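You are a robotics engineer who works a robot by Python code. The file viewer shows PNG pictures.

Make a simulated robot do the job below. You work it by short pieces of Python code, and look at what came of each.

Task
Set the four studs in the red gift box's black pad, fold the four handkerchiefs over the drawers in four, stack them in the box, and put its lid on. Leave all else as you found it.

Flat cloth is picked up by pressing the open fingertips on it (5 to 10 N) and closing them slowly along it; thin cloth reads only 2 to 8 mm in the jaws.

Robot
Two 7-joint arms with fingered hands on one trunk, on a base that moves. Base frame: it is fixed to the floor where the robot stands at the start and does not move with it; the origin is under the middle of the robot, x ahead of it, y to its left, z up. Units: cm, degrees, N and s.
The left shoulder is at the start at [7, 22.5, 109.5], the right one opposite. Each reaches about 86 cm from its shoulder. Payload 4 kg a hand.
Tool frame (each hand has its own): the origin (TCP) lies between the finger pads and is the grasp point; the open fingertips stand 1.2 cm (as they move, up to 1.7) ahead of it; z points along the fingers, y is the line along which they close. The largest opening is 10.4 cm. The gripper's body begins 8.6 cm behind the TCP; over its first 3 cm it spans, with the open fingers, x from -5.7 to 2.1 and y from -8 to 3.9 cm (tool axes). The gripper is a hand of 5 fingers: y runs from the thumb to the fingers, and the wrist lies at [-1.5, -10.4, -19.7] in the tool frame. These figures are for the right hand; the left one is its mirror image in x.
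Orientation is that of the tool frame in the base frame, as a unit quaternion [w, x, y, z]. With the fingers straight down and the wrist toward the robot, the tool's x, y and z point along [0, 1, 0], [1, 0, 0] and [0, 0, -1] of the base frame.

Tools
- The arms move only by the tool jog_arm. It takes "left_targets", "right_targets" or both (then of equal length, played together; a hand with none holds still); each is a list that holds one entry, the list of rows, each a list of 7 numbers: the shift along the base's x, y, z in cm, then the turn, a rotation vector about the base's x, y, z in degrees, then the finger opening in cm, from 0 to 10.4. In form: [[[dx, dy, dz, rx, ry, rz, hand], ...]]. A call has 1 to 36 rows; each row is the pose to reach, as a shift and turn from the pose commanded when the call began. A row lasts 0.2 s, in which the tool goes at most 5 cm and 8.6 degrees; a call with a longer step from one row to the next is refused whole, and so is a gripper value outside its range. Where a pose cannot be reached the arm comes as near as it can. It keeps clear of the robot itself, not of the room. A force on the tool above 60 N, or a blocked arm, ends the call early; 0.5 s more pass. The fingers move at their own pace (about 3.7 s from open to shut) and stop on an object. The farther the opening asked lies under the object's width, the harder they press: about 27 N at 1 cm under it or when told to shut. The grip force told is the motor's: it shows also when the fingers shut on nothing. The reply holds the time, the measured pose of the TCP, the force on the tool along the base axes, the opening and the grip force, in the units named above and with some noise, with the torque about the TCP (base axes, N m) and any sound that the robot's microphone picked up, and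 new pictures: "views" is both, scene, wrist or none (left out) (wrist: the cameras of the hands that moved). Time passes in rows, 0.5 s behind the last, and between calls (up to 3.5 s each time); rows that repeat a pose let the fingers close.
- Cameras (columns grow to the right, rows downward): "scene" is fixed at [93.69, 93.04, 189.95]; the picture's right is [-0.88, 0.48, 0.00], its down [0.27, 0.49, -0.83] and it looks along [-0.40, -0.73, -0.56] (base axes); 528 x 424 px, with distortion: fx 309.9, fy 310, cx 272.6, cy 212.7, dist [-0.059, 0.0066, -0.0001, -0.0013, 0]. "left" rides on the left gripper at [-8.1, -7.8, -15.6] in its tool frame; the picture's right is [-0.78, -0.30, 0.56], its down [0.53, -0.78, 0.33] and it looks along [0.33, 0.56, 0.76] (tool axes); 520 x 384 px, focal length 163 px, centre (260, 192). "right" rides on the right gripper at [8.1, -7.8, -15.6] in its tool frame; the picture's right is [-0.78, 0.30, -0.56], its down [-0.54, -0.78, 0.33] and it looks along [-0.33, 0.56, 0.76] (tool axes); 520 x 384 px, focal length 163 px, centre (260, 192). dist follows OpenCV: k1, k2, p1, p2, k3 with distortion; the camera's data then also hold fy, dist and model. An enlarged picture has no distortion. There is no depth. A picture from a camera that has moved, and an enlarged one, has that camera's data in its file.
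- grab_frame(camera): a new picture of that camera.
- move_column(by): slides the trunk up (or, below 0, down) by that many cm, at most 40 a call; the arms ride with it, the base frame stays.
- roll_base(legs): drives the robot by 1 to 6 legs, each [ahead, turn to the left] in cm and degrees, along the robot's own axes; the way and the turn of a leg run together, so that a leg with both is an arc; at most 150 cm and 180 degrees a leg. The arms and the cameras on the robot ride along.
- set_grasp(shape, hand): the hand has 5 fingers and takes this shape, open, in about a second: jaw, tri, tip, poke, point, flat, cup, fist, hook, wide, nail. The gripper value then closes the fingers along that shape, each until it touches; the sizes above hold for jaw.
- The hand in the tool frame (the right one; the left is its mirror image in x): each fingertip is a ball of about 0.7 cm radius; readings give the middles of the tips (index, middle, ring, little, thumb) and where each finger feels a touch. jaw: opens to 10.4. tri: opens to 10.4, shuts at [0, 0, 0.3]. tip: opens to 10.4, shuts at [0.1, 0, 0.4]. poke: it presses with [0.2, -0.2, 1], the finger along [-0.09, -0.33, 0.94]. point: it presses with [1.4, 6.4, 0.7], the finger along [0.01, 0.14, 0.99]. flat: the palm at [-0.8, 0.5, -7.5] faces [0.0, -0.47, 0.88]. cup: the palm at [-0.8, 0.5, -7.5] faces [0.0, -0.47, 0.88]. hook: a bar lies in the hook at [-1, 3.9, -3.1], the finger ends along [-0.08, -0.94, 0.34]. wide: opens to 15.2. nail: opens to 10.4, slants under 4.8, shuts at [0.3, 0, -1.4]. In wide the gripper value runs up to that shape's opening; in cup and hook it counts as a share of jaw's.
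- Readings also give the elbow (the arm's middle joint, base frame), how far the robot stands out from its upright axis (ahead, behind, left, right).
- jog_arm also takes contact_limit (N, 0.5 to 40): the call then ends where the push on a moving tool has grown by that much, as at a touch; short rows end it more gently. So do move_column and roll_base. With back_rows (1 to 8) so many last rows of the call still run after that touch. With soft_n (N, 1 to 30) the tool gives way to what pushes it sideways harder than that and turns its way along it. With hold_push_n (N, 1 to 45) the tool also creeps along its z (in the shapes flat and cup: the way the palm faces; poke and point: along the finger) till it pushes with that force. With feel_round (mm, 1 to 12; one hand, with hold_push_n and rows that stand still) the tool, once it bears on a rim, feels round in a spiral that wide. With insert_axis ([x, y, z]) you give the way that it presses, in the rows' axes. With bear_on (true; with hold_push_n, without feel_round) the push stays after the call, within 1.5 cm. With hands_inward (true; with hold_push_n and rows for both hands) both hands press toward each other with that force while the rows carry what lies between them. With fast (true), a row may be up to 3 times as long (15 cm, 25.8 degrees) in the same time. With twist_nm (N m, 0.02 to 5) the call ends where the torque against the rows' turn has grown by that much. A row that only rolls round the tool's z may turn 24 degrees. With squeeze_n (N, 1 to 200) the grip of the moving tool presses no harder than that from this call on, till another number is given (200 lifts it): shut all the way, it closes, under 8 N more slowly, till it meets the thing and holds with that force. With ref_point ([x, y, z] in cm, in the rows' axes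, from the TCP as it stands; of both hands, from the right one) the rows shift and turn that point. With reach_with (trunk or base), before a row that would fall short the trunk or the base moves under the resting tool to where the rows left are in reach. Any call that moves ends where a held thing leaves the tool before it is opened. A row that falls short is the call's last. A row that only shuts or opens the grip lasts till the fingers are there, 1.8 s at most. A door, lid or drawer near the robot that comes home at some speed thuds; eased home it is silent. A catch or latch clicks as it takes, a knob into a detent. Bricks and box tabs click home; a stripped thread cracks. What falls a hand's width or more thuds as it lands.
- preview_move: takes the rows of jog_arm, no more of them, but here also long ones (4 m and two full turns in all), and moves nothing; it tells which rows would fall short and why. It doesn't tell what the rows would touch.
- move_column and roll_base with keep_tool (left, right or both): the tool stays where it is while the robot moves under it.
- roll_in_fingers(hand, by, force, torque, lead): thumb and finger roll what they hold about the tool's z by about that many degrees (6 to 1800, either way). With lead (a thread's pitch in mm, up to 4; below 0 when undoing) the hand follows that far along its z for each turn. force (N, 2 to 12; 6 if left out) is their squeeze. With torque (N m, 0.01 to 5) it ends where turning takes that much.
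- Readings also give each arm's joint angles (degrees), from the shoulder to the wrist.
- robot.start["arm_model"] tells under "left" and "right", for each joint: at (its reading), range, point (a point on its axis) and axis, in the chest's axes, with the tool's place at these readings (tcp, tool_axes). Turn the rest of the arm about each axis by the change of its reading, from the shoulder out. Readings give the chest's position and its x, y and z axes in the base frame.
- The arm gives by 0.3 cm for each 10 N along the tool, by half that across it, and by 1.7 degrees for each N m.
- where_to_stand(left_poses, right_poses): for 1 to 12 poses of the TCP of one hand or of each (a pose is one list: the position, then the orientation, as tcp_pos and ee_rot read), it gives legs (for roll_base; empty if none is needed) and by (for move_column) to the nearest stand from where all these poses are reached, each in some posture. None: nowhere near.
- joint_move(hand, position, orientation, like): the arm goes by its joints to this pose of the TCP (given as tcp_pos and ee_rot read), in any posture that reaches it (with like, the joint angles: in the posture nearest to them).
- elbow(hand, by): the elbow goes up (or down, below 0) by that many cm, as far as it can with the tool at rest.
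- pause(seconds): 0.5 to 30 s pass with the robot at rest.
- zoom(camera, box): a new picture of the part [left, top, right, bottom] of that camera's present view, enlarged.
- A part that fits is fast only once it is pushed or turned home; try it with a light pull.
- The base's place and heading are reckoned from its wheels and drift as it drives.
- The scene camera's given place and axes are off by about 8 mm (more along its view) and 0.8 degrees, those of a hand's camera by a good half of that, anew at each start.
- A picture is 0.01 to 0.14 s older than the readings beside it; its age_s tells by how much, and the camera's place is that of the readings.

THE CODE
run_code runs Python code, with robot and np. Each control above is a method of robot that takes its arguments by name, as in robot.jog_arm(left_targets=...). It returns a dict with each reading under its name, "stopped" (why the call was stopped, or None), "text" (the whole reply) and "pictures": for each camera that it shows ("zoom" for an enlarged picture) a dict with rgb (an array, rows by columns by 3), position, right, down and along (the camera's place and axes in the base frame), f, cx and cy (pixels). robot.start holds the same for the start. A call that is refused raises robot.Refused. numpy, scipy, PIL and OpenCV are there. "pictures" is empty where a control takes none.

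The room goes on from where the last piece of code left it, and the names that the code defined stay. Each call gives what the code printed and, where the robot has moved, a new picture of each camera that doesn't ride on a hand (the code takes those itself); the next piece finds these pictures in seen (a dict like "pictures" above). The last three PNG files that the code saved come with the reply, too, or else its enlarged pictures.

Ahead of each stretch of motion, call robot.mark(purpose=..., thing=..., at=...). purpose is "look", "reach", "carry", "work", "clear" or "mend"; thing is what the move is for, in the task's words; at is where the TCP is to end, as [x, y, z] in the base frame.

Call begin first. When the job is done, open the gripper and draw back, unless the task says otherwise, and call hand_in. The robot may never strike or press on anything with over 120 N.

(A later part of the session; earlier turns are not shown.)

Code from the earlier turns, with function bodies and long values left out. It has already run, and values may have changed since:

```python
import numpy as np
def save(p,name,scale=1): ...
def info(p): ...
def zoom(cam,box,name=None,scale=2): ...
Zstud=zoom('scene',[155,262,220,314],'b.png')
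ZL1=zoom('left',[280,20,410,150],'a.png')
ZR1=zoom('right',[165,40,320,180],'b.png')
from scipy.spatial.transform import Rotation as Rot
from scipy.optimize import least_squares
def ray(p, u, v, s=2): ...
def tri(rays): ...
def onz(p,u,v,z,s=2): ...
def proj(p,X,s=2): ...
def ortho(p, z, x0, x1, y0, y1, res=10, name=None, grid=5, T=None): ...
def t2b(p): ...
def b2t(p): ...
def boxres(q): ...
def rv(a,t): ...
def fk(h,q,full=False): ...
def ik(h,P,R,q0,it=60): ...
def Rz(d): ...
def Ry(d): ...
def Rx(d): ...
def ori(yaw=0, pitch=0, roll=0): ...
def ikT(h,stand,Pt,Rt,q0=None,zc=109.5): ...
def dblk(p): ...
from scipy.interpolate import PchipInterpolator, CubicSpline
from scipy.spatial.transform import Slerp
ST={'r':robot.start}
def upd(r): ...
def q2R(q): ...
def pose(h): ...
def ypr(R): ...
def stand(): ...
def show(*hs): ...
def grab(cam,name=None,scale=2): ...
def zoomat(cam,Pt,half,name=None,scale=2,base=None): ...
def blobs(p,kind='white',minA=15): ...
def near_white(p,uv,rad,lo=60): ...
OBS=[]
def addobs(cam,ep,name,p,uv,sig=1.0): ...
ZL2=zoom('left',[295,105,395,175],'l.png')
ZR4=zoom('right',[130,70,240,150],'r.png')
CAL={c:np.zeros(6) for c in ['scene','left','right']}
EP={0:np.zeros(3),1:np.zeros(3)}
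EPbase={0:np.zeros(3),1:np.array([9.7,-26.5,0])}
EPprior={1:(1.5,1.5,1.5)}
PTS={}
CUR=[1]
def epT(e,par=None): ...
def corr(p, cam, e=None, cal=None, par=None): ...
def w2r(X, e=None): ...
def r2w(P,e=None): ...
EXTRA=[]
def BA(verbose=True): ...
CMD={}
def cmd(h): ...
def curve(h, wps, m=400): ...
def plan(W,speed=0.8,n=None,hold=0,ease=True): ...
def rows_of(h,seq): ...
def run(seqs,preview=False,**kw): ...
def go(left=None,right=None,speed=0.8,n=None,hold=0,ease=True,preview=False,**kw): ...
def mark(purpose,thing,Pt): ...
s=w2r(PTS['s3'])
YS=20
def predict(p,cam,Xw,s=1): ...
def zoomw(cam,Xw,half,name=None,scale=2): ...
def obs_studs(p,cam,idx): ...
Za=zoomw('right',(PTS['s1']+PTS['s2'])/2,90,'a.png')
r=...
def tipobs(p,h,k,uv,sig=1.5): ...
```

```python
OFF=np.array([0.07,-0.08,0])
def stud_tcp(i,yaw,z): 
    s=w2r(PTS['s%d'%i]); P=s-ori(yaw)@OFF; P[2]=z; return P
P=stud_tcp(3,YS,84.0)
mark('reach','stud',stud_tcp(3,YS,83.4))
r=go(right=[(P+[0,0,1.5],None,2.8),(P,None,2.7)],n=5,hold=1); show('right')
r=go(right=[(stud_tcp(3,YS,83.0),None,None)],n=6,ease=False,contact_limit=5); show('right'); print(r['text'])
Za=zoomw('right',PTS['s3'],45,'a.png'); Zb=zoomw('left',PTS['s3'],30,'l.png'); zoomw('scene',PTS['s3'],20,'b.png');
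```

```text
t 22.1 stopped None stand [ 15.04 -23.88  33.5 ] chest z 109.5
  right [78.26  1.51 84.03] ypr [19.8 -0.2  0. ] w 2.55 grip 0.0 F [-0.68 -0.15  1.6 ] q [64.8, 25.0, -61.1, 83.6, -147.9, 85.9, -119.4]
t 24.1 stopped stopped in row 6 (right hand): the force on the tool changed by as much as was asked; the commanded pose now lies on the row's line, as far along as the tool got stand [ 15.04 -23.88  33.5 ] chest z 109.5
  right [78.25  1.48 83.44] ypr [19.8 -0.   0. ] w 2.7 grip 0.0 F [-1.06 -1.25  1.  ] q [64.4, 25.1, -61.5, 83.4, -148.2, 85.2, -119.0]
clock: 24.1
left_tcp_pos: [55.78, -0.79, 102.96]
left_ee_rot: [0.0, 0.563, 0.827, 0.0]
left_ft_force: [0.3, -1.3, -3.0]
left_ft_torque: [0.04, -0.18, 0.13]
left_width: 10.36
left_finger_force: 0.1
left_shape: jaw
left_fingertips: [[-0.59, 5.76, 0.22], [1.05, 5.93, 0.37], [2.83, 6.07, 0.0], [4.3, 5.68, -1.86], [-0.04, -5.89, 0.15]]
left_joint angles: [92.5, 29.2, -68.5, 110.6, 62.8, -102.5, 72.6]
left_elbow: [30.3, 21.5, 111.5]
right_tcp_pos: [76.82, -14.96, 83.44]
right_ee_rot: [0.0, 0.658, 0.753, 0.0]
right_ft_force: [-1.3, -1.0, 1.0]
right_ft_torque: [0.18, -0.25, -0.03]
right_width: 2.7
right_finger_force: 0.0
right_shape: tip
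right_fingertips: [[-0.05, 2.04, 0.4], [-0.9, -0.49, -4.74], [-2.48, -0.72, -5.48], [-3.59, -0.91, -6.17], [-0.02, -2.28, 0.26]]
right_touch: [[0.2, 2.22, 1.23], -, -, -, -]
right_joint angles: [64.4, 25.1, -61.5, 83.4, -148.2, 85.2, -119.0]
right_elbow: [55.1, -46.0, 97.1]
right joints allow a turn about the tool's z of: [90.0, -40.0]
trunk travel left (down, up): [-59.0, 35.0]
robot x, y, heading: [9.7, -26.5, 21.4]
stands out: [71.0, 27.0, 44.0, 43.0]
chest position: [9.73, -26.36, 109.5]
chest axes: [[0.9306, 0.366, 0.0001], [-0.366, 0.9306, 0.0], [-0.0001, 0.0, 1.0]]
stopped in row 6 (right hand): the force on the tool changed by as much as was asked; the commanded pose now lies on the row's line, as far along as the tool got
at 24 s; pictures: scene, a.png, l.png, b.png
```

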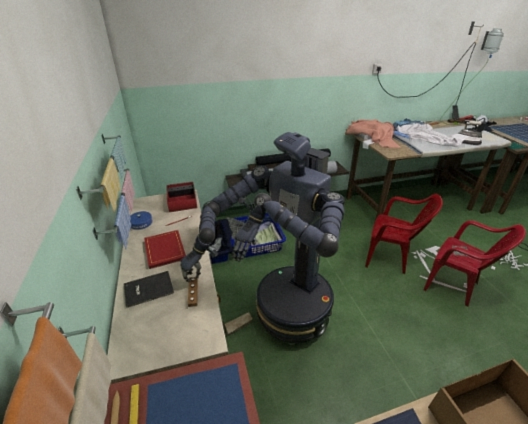

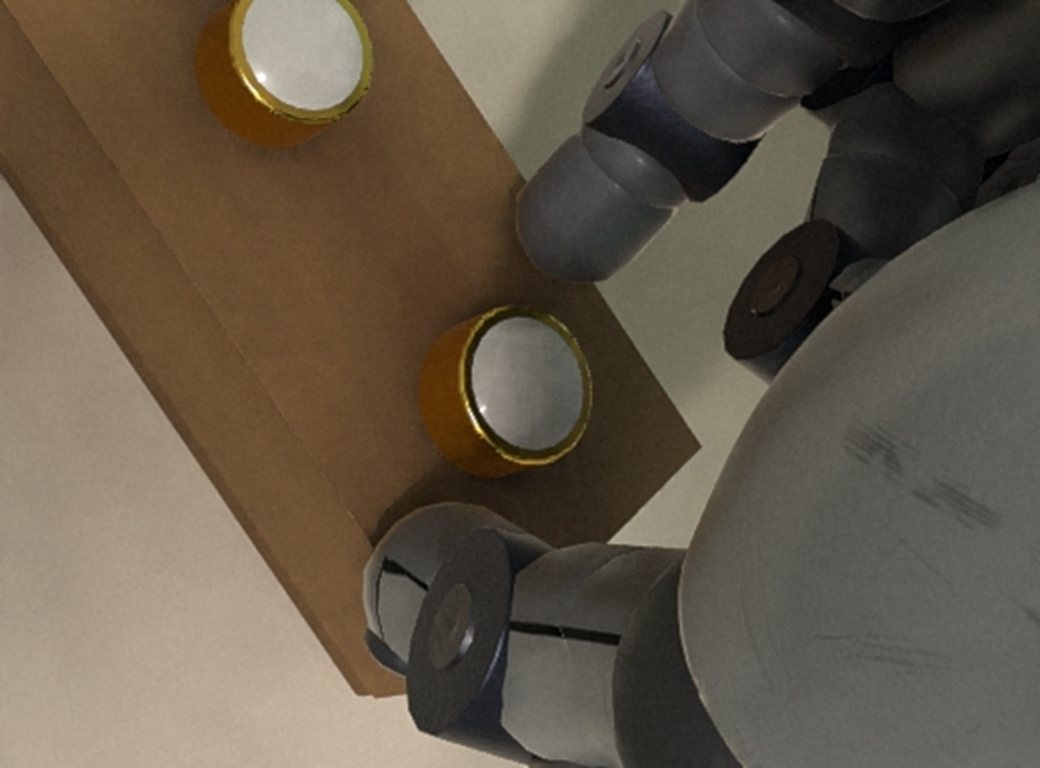

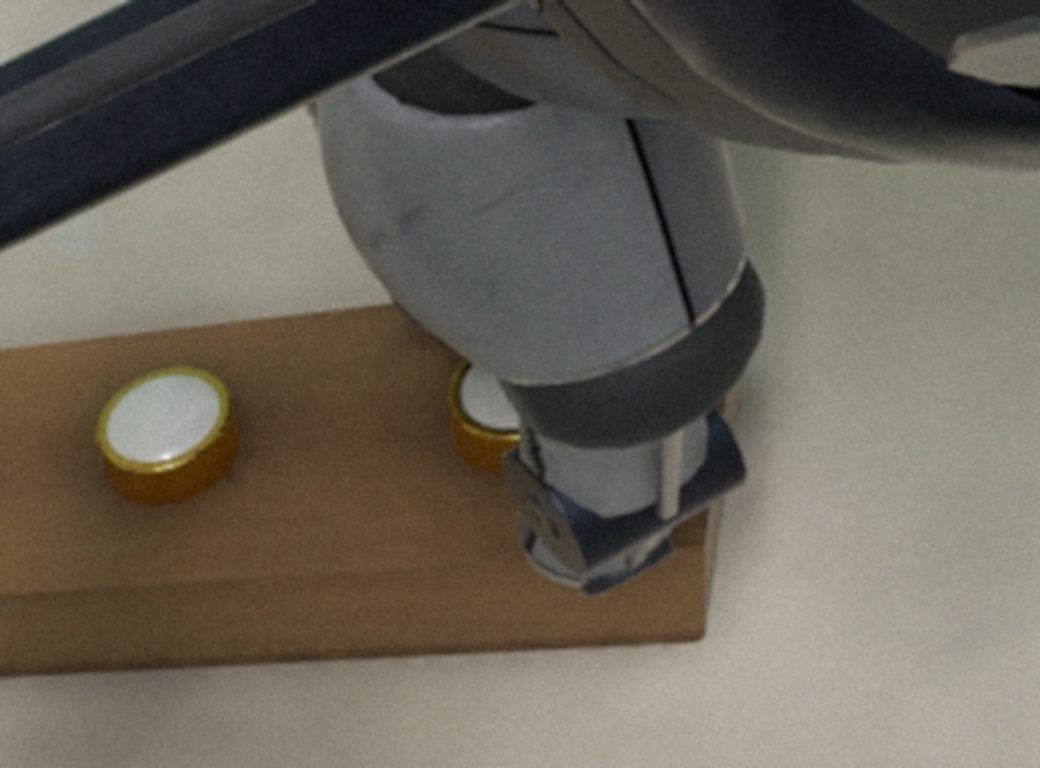

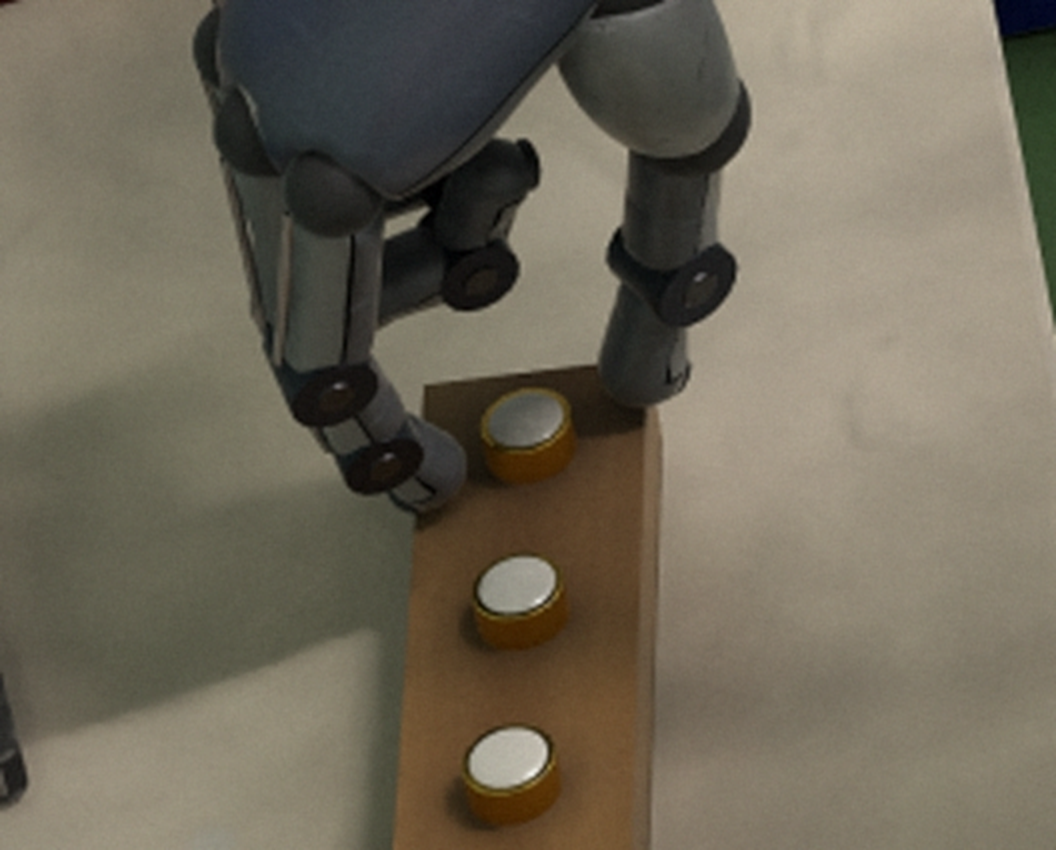

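```python
obs_studs(Za,'right',[3]); tipobs(Za,'right',0,(580,217),2)
EXTRA.append(lambda cal,ep,pt:[(pt['b0'][2]-82.21)/0.08])
_=BA(False); print(CAL['right'],[w2r(PTS['s%d'%i]) for i in range(4)])
r=go(right=[(None,None,0)],n=1,hold=2,squeeze_n=15); show('right'); print(r['right_fingertips'],r.get('right_touch'))
Zg=zoomw('right',PTS['s3'],45,'a.png'); zoomw('scene',PTS['s3'],20,'b.png');
```

```text
3 [518.01 376.76] [525.83 382.13] 2098 52.78858135353271
tip pred [595.29 213.57] [578.47 277.46] (580, 217)
[-0.02  0.55  0.43 -0.43 -0.17 -0.72] [array([79.73, 13.38, 83.04]), array([79.24,  9.4 , 83.04]), array([78.76,  5.42, 83.04]), array([78.27,  1.45, 83.04])]
t 26.1 stopped stopped in row 3 (right hand): the held thing left the tool; the commanded pose is now the measured one stand [ 15.04 -23.88  33.5 ] chest z 109.51
  right [78.15  1.57 83.44] ypr [19.8 -0.2  0. ] w 0.0 grip 5.4 F [-0.22  0.57  1.6 ] q [64.3, 25.0, -61.5, 83.5, -148.2, 85.2, -118.9]
[[0.15, 0.5, 0.39], [-0.93, -0.38, -4.77], [-2.42, -0.69, -5.52], [-3.69, -0.93, -6.3], [-0.26, -0.69, 0.34]] [[0.22, 0.36, 0.76], None, None, None, None]
at 26 s; pictures: scene, a.png, b.png
```

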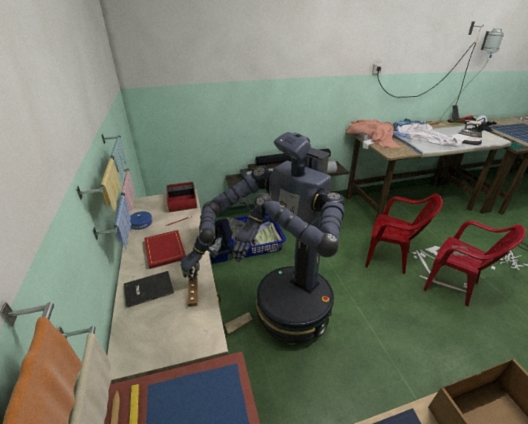

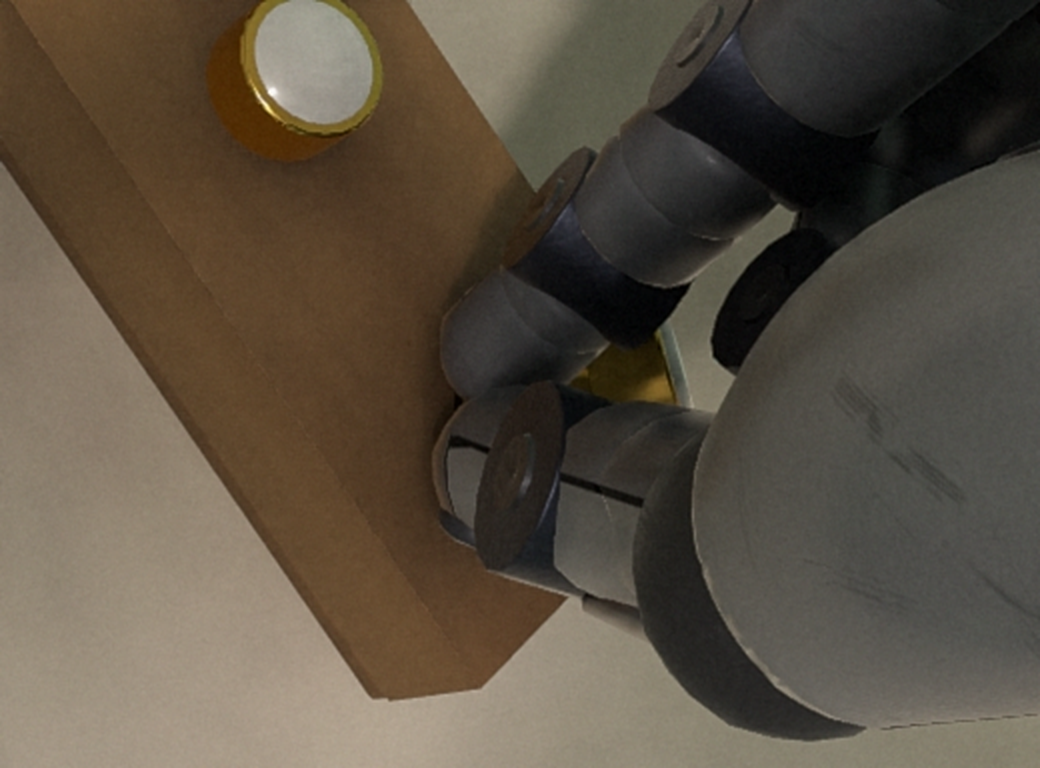

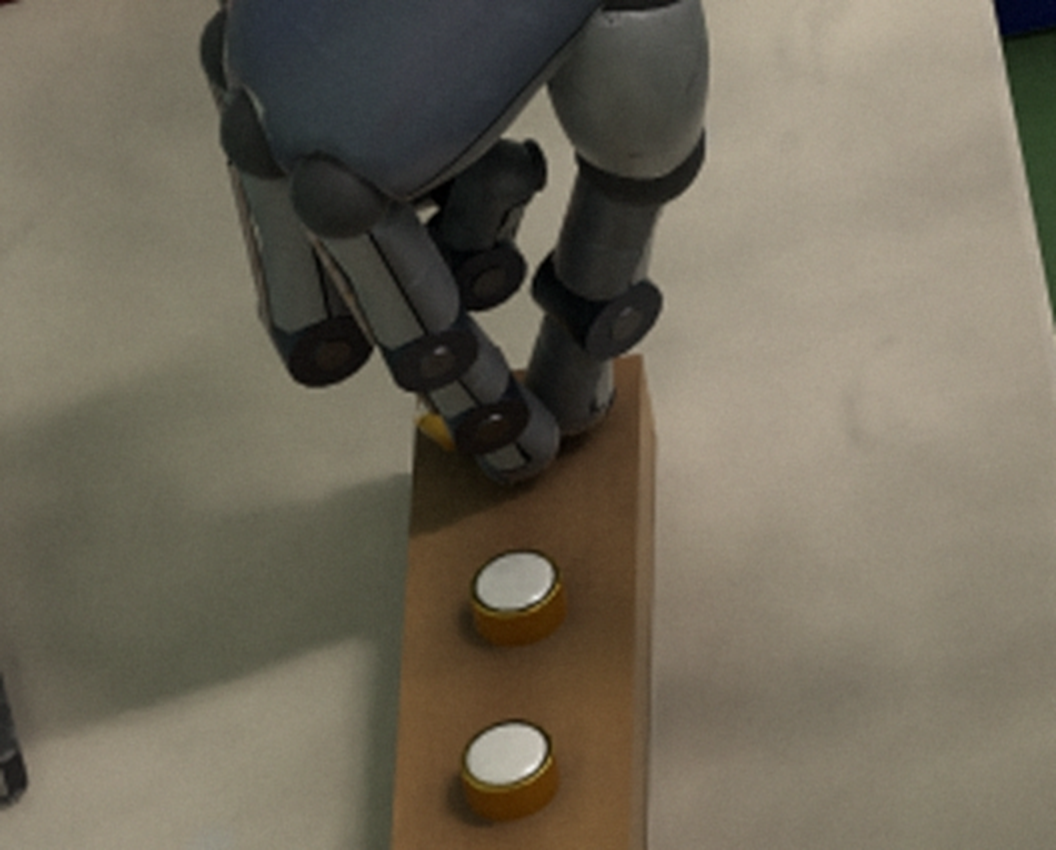

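```python
zoomw('right',PTS['s3']+t2b([.8,-1,0]),30,'a.png'); zoomw('scene',PTS['s3'],12,'b.png'); zoomw('left',PTS['s3'],35,'l.png');
print(ST['r']['text'])
```

```text
clock: 26.1
left_tcp_pos: [55.77, -0.78, 102.98]
left_ee_rot: [0.0, 0.563, 0.827, 0.0]
left_ft_force: [0.5, -1.4, -3.2]
left_mean force: [0.42, -1.34, -3.03]
left_ft_torque: [0.04, -0.15, 0.14]
left_width: 10.36
left_finger_force: 0.1
left_shape: jaw
left_fingertips: [[-0.59, 5.76, 0.22], [1.05, 5.93, 0.37], [2.83, 6.07, 0.0], [4.3, 5.68, -1.86], [-0.04, -5.89, 0.15]]
left_joint angles: [92.5, 29.2, -68.5, 110.6, 62.8, -102.5, 72.6]
left_elbow: [30.3, 21.5, 111.6]
right_tcp_pos: [76.74, -14.85, 83.44]
right_ee_rot: [-0.001, 0.658, 0.753, -0.001]
right_ft_force: [-0.1, 0.6, 1.6]
right_mean force: [-0.8, 0.31, 2.05]
right_ft_torque: [0.08, -0.03, -0.14]
right_width: 0.0
right_finger_force: 5.4
right_shape: tip
right_fingertips: [[0.15, 0.5, 0.39], [-0.93, -0.38, -4.77], [-2.42, -0.69, -5.52], [-3.69, -0.93, -6.3], [-0.26, -0.69, 0.34]]
right_touch: [[0.22, 0.36, 0.76], -, -, -, -]
right_joint angles: [64.3, 25.0, -61.5, 83.5, -148.2, 85.2, -118.9]
right_elbow: [55.1, -46.0, 97.1]
right joints allow a turn about the tool's z of: [90.0, -40.0]
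trunk travel left (down, up): [-59.0, 35.0]
robot x, y, heading: [9.7, -26.5, 21.4]
stands out: [71.0, 27.0, 44.0, 43.0]
chest position: [9.71, -26.34, 109.51]
chest axes: [[0.9306, 0.3661, 0.0002], [-0.3661, 0.9306, -0.0002], [-0.0002, 0.0002, 1.0]]
stopped in row 3 (right hand): the held thing left the tool; the commanded pose is now the measured one
at 26 s; pictures: a.png, b.png, l.png
```

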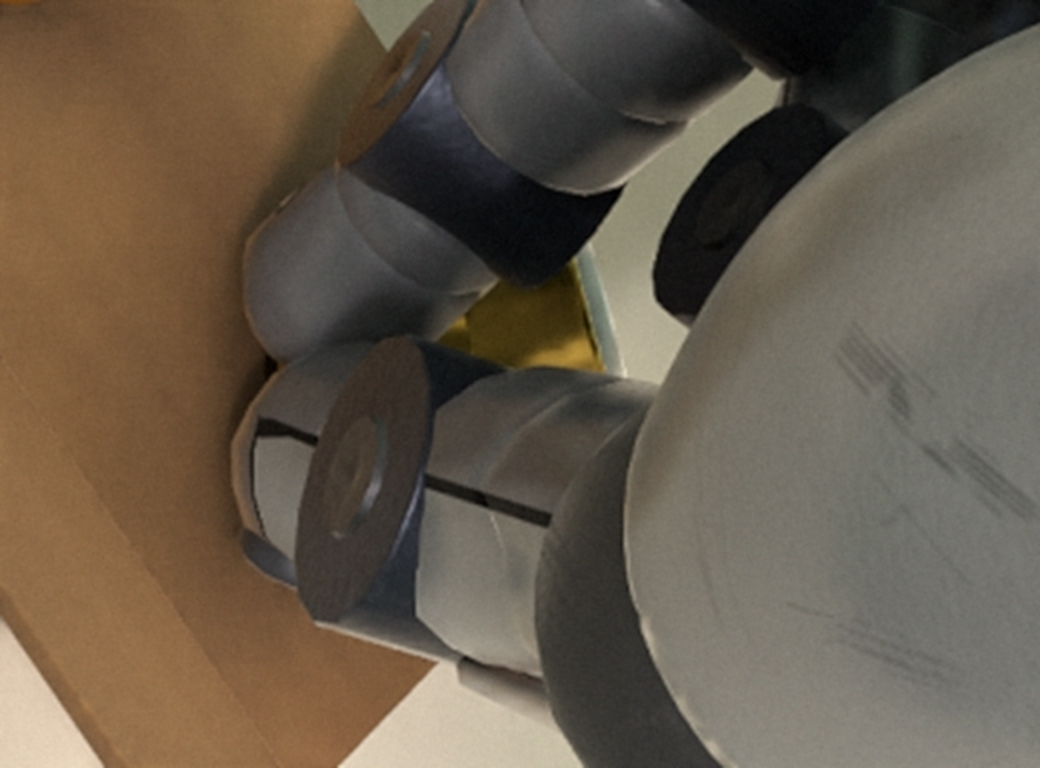

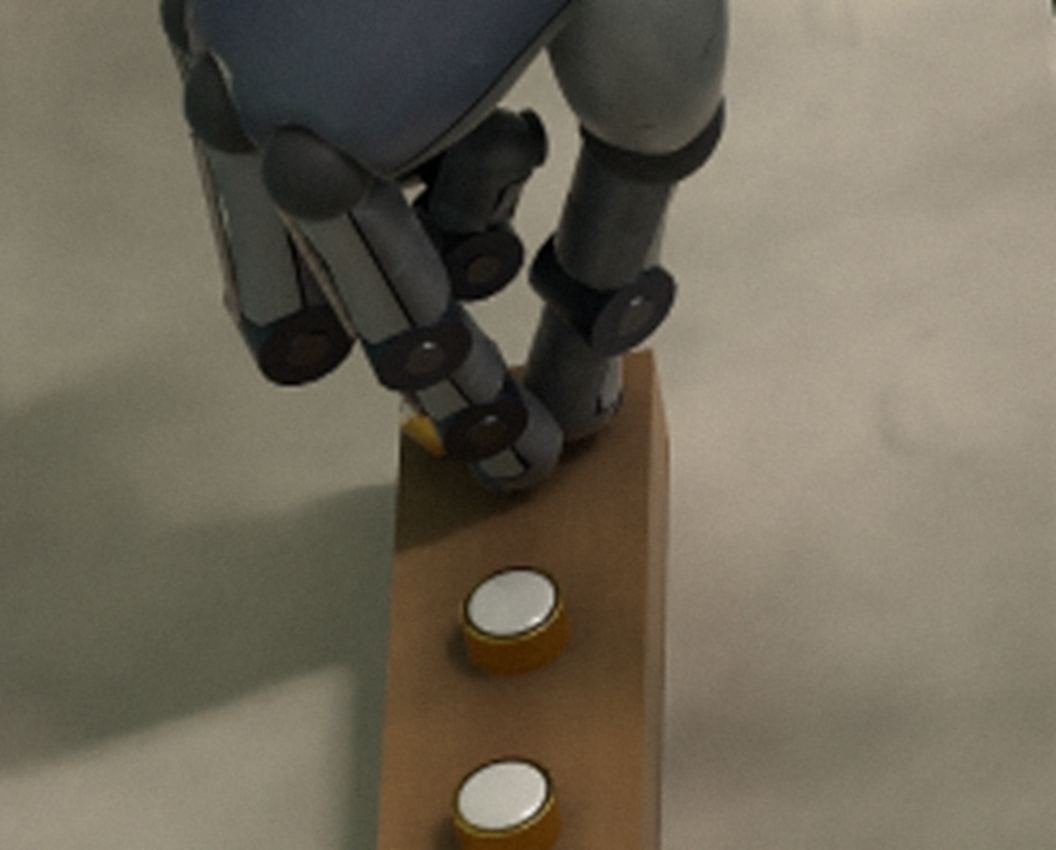

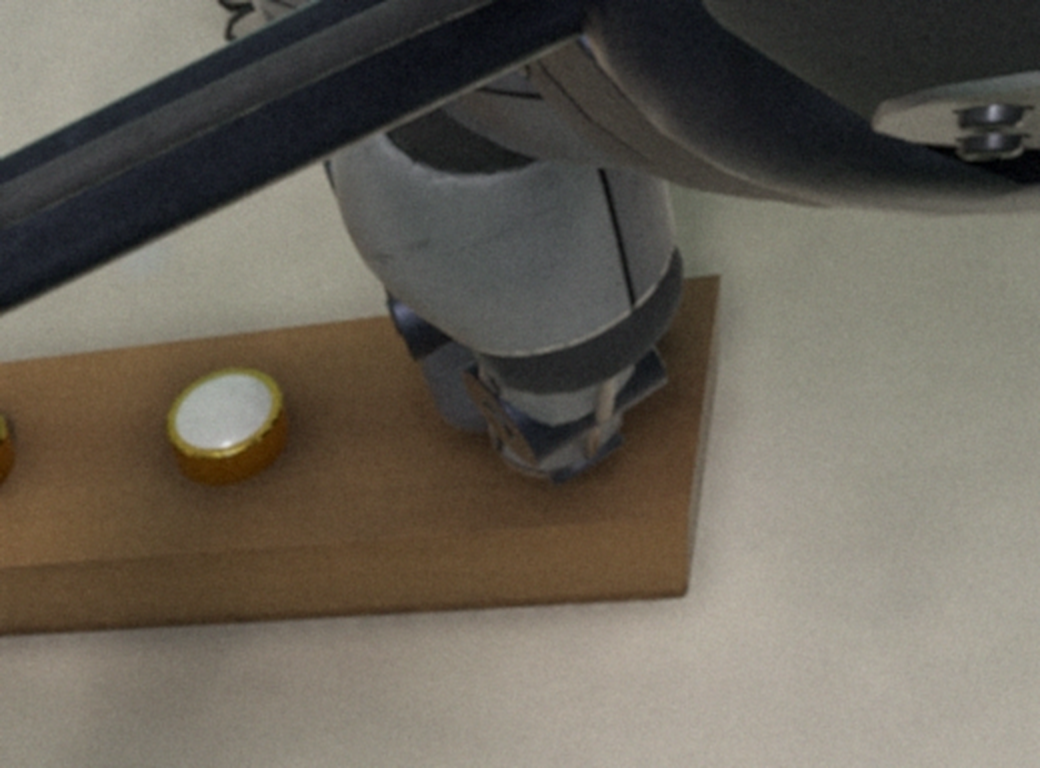

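```python
OBS.pop(); addobs('right',1,'s3',Za,np.array([527,384])/2,1.0); _=BA(False); print(CAL['right'],[w2r(PTS['s%d'%i]) for i in range(4)])
P,R=pose('right')
mark('mend','stud',P+[0,0,4])
r=go(right=[(P+[0,0,1.2],None,0),(P+[0,0,4],None,0)],n=6); show('right')
Zm=zoomw('right',PTS['s3'],35,'a.png'); Zs=zoomw('scene',PTS['s3'],12,'b.png'); Zl=zoomw('left',PTS['s3'],30,'l.png');
```

```text
[-0.03  0.57  0.49 -0.38 -0.13 -0.75] [array([79.73, 13.35, 83.04]), array([79.25,  9.37, 83.04]), array([78.77,  5.4 , 83.04]), array([78.29,  1.42, 83.04])]
t 27.9 stopped None stand [ 15.04 -23.88  33.5 ] chest z 109.5
  right [78.18  1.57 87.43] ypr [19.8 -0.2  0. ] w 0.0 grip 2.8 F [-0.13 -0.85  0.1 ] q [68.2, 25.0, -60.5, 84.4, -145.3, 89.0, -120.0]
at 28 s; pictures: scene, a.png, b.png, l.png
```

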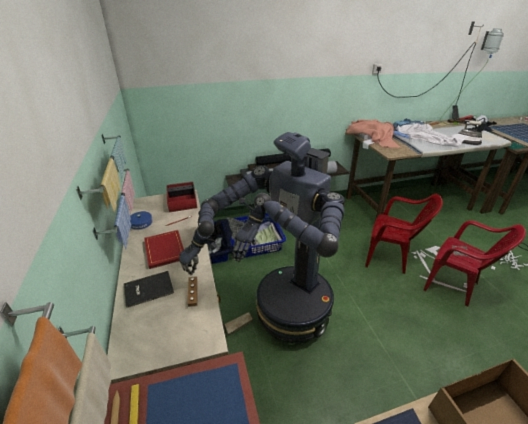

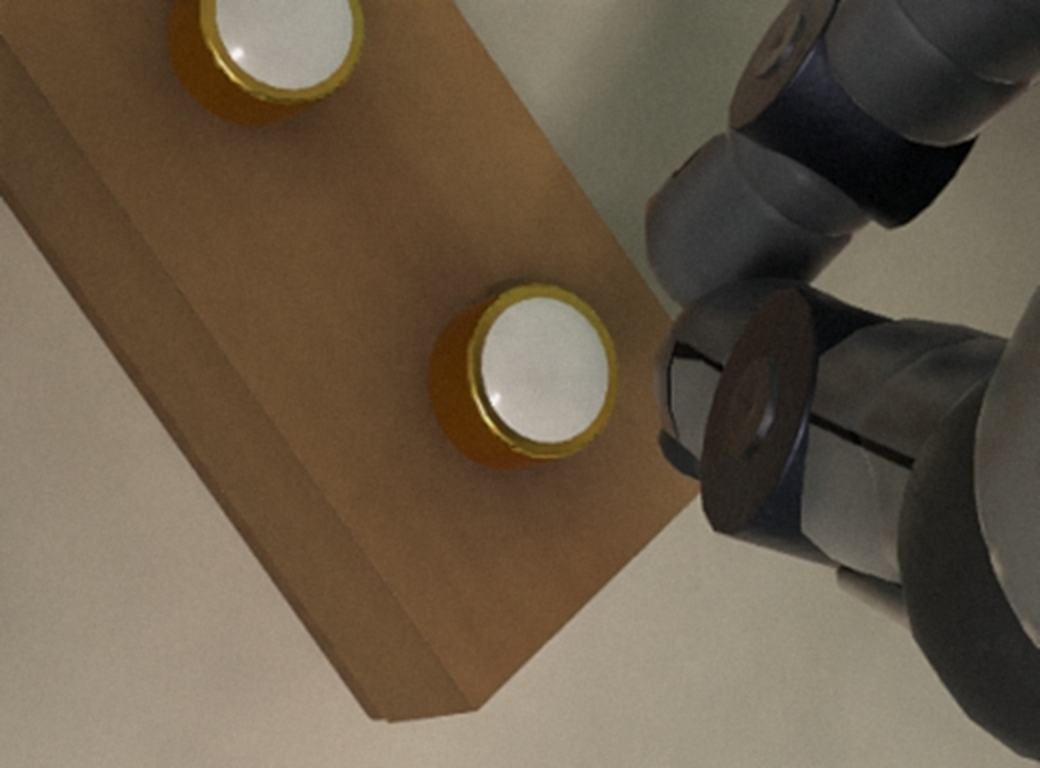

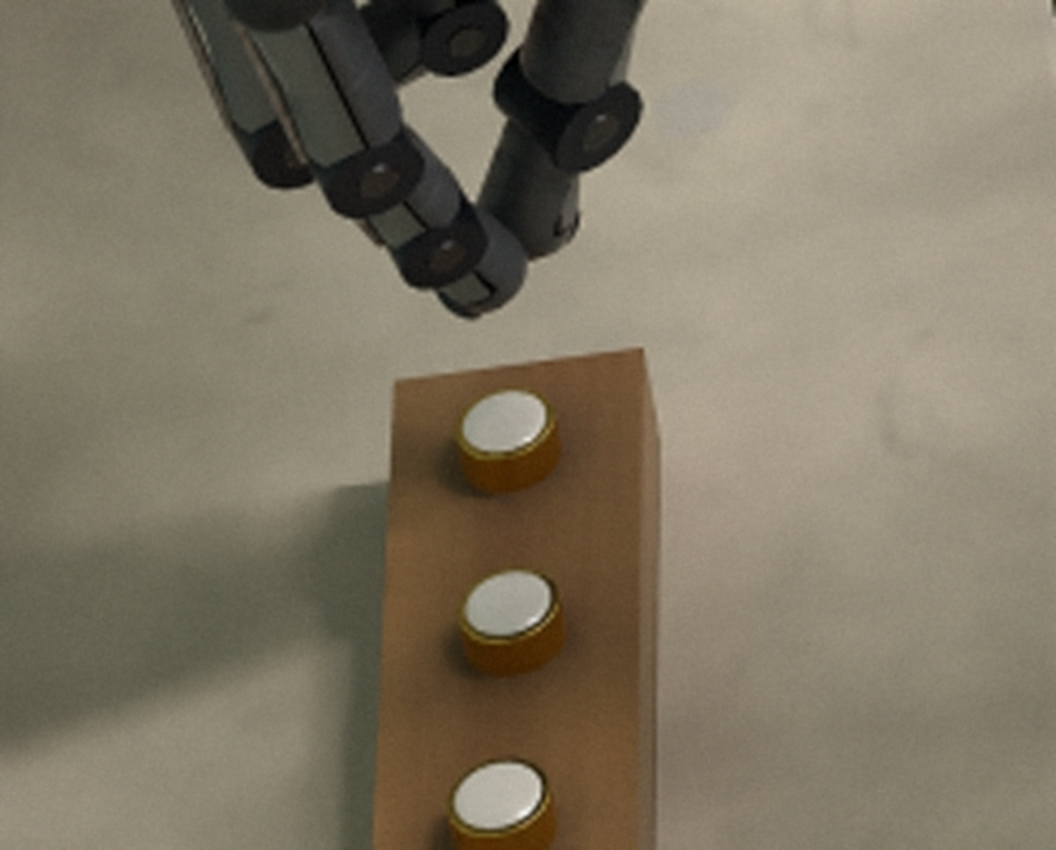

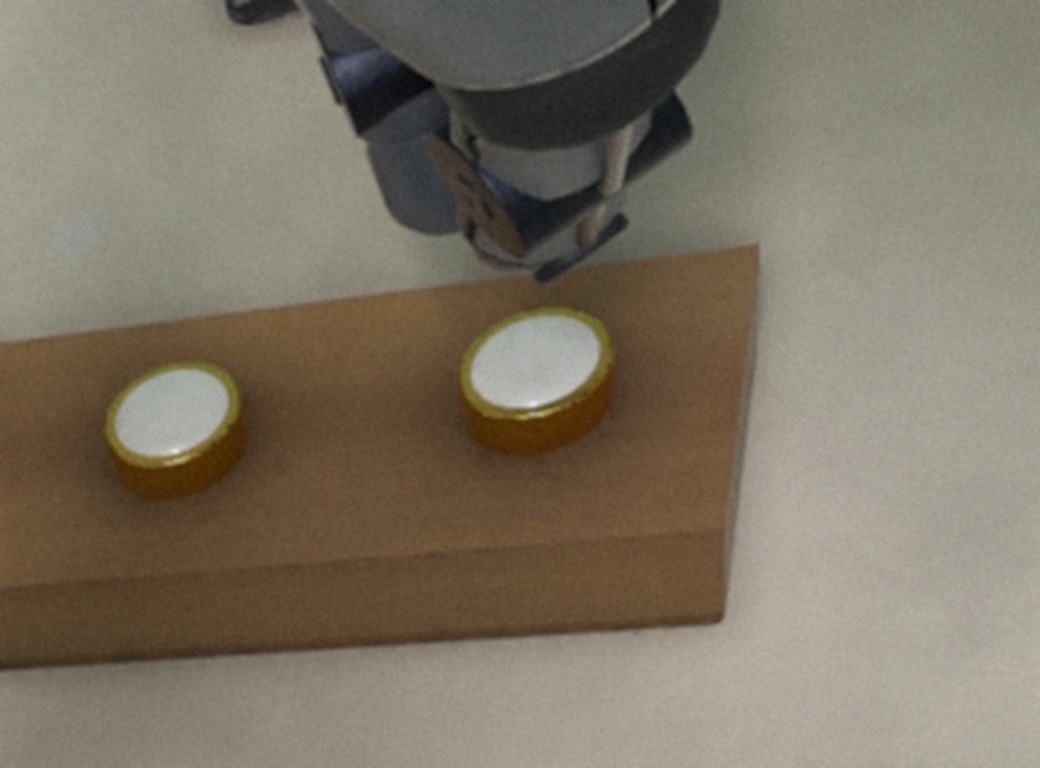

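```python
def stud_now(p,cam,uv,z=83.04): return b2t(onz(corr(p,cam),*uv,z))
print(stud_now(Zm,'right',(545,370)),stud_now(Zl,'left',(536,360)),stud_now(Zl,'left',(172,410)))
S3=stud_now(Zm,'right',(545,370))
mark('mend','stud',S3+[0,0,.4])
r=upd(robot.set_grasp(shape='tri',hand='right')); print(r['right_fingertips'],r['right_width'])
CMD['right']=(CMD['right'][0],CMD['right'][1],r['right_width'])
P=S3-ori(YS)@np.array([-0.15,-0.1,0]); P[2]=84.6
r=go(right=[(P,ori(YS),2.9)],n=12,hold=2); show('right'); print(r['right_fingertips'])
Zm=zoomw('right',PTS['s3'],45,'a.png'); Zs=zoomw('scene',PTS['s3'],20,'b.png'); Zl=zoomw('left',PTS['s3'],40,'l.png');
```

```text
[78.59  1.31 83.04] [78.65  1.31 83.04] [78.94  5.31 83.04]
[[0.87, 5.68, 0.31], [-0.88, 5.48, 0.4], [-2.5, -0.68, -5.62], [-3.62, -0.92, -6.37], [-0.03, -5.91, 0.19]] 10.18
t 32.4 stopped None stand [ 15.04 -23.88  33.5 ] chest z 109.5
  right [78.66  1.48 84.61] ypr [19.8 -0.2  0. ] w 2.85 grip 0.0 F [0.01 0.41 1.3 ] q [66.1, 25.3, -61.9, 83.0, -146.6, 85.5, -119.4]
[[0.85, 2.06, 0.34], [-0.86, 2.14, 0.37], [-2.5, -0.68, -5.62], [-3.58, -0.85, -6.15], [0.03, -2.24, 0.31]]
at 32 s; pictures: scene, a.png, b.png, l.png
```

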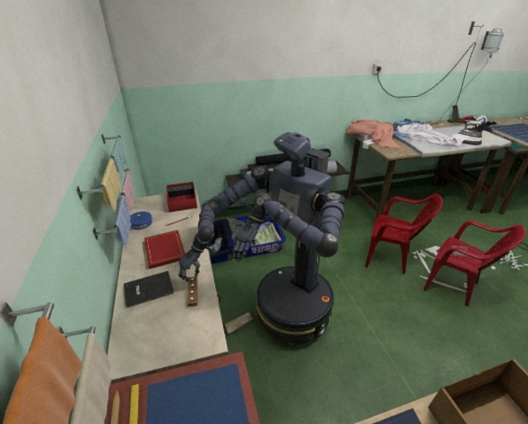

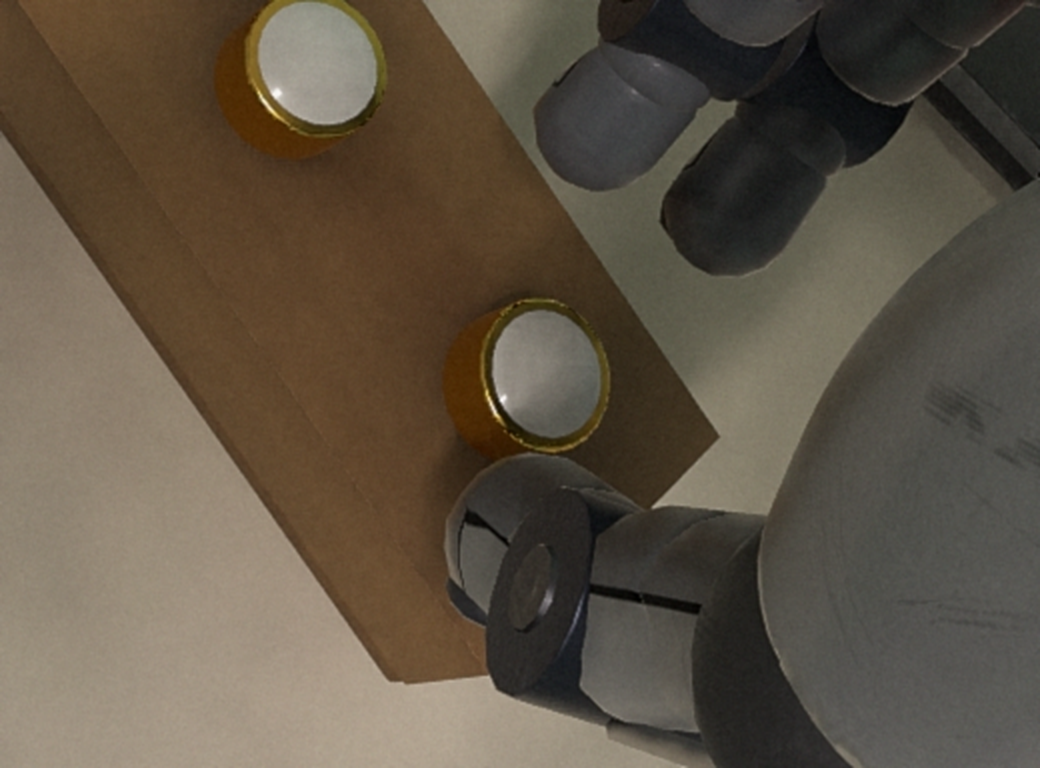

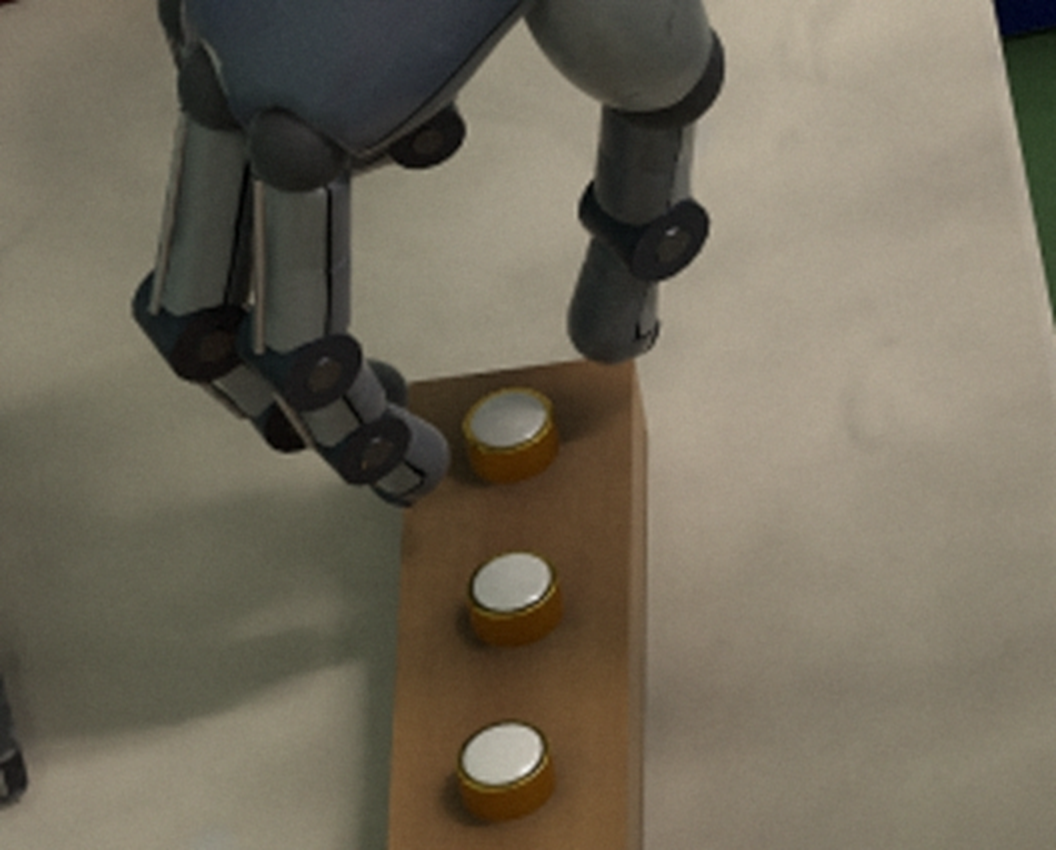

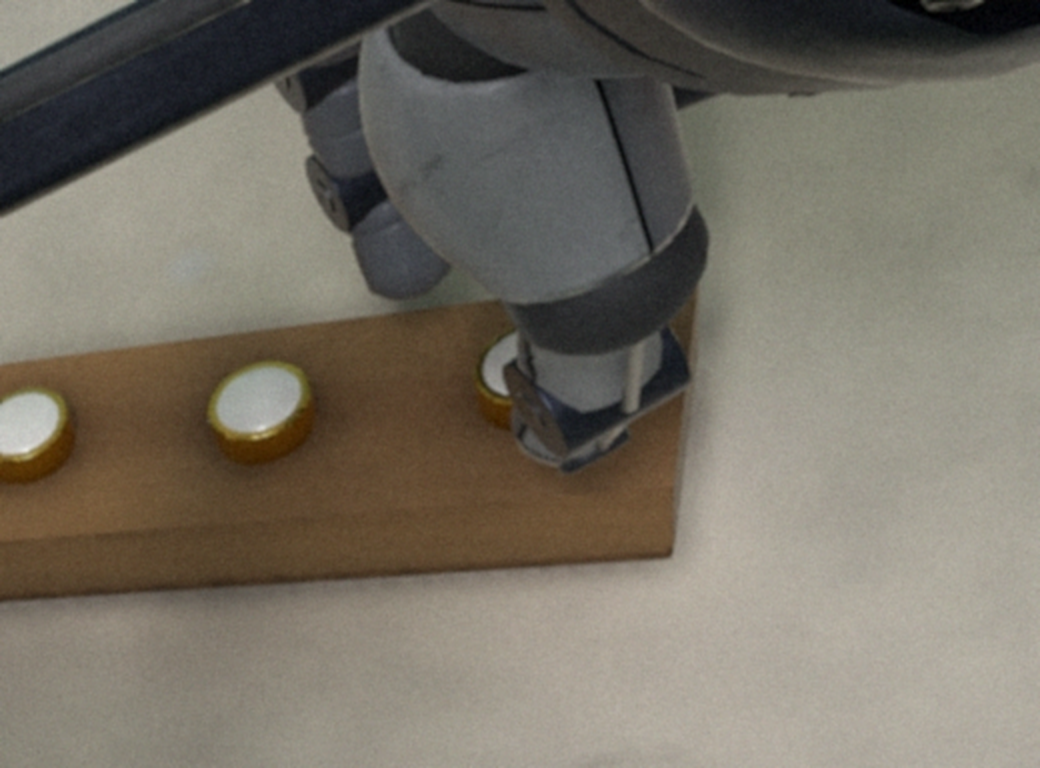

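```python
S3=stud_now(Zm,'right',(546,372)); print(S3)
OFF=np.array([0,0.05,0])
P=S3-ori(YS)@OFF; P[2]=83.38
r=go(right=[(P,ori(YS),2.5)],n=4,hold=1); show('right'); print(r['right_fingertips'],r.get('right_touch'))
r=go(right=[(None,None,0)],n=1,hold=3,squeeze_n=6); show('right'); print(r['right_fingertips'],r.get('right_touch'))
Zg=zoomw('right',PTS['s3'],45,'a.png'); zoomw('scene',PTS['s3'],15,'b.png');
```

```text
[78.63  1.31 83.04]
t 33.8 stopped None stand [ 15.04 -23.88  33.5 ] chest z 109.51
  right [78.59  1.29 83.43] ypr [19.8 -0.   0. ] w 2.59 grip 0.0 F [-2.07  0.58  3.2 ] q [65.0, 25.7, -62.5, 83.2, -147.3, 84.3, -118.8]
[[0.95, 1.95, 0.35], [-0.91, 1.98, 0.39], [-2.53, -0.68, -5.54], [-3.58, -0.85, -6.15], [0.01, -2.04, 0.34]] [[1.02, 1.99, 1.12], None, None, None, None]
t 35.6 stopped None stand [ 15.04 -23.88  33.5 ] chest z 109.5
  right [78.55  1.31 83.45] ypr [19.8 -0.2  0. ] w 0.63 grip 6.3 F [-1.42  0.41  2.7 ] q [65.1, 25.6, -62.5, 83.1, -147.2, 84.4, -118.9]
[[0.87, 0.85, 0.38], [-0.75, 0.98, 0.41], [-2.5, -0.76, -6.12], [-3.6, -0.81, -6.75], [-0.05, -1.39, 0.3]] [[0.48, 0.58, 0.57], [-0.46, 0.53, 0.32], None, None, [0.0, -0.95, 0.58]]
at 36 s; pictures: scene, a.png, b.png
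```

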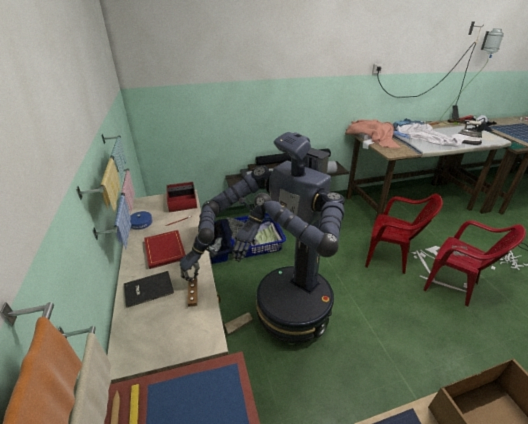

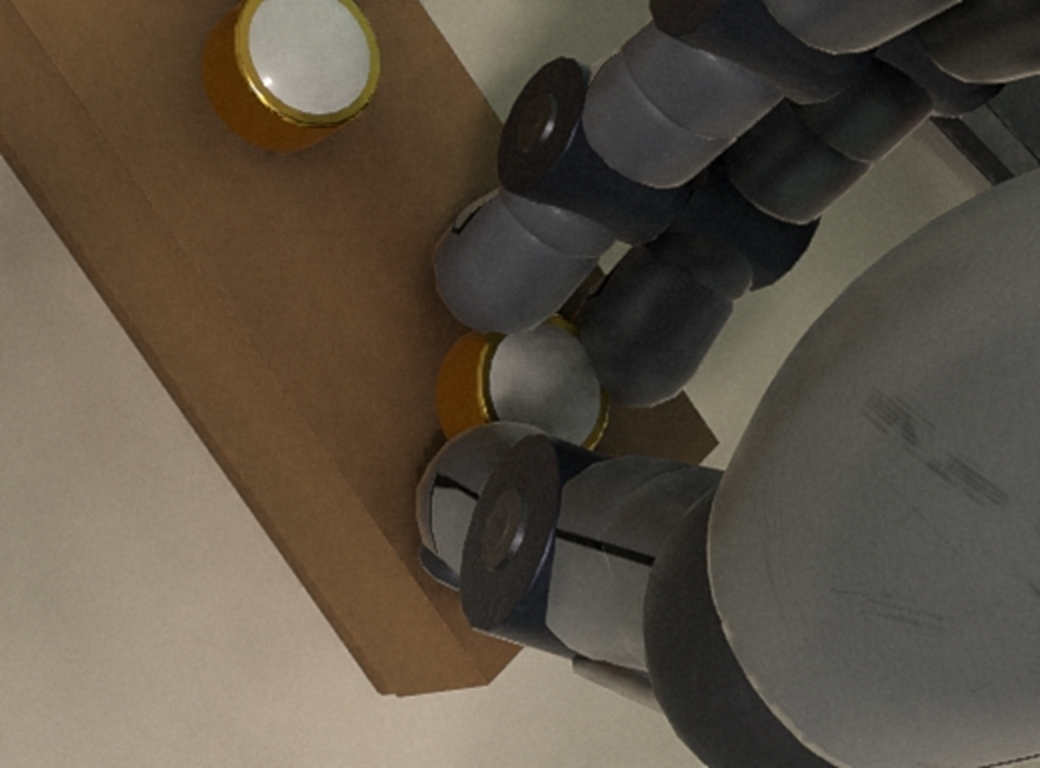

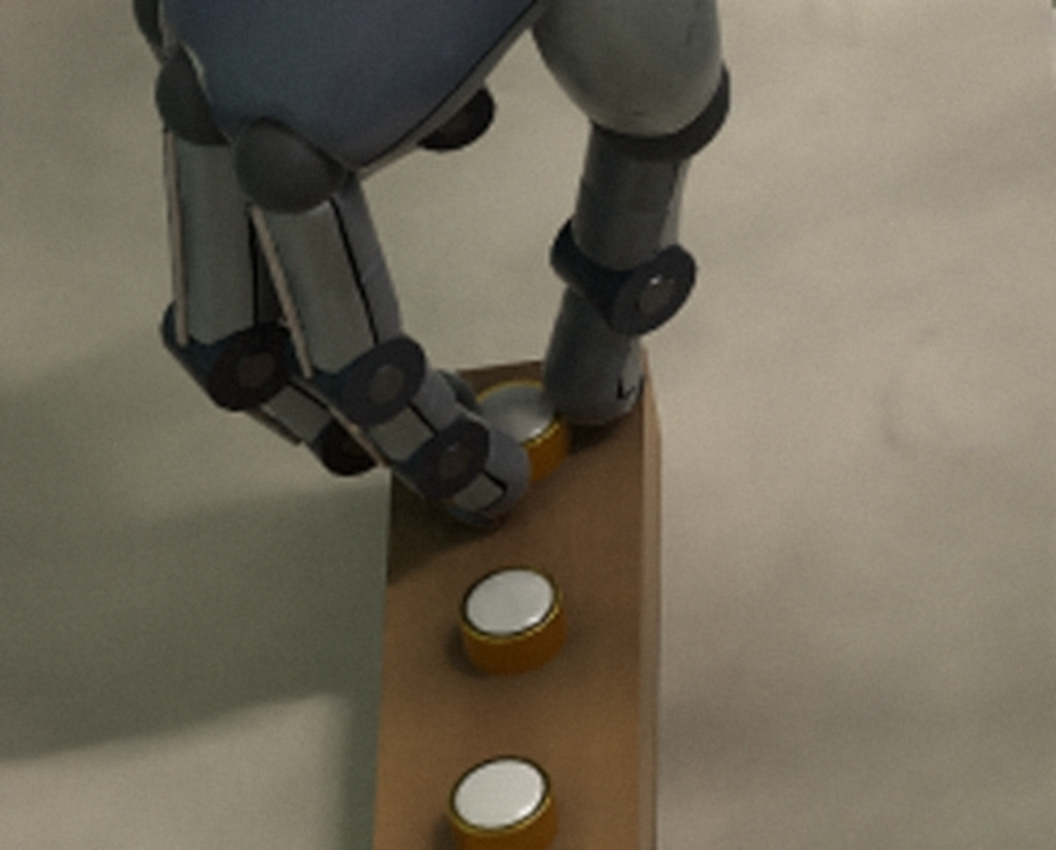

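```python
P,R=pose('right')
mark('carry','stud',[86.1,-84.3,87])
r=go(right=[(P+[0,0,4.5],None,0)],n=7); show('right'); print(r['right_fingertips'],r.get('right_touch'))
def zoomt(h,tool=(0,0,0.8),half=35,name='a.png',cam=None):
    P,R=pose(h); return zoomw(cam or h,r2w(P+R@np.array(tool,float)),half,name)
Zg=zoomt('right'); Zs=zoomt('right',(0,0,1.5),14,'b.png','scene'); Zl=zoomt('right',(0,0,2),30,'l.png','left')
```

```text
t 36.8 stopped stopped in row 5 (right hand): the held thing left the tool; the commanded pose is now the measured one stand [ 15.04 -23.88  33.5 ] chest z 109.51
  right [78.55  1.3  86.19] ypr [19.8 -0.2  0. ] w 0.0 grip 3.4 F [-1.08 -0.23 -0.4 ] q [66.7, 25.3, -60.3, 84.0, -146.3, 87.6, -120.3]
[[0.91, 0.42, 0.36], [-0.92, 0.37, 0.36], [-2.44, -0.81, -5.6], [-3.58, -0.76, -6.13], [0.08, -0.66, 0.26]] None
at 37 s; pictures: scene, a.png, b.png, l.png
```

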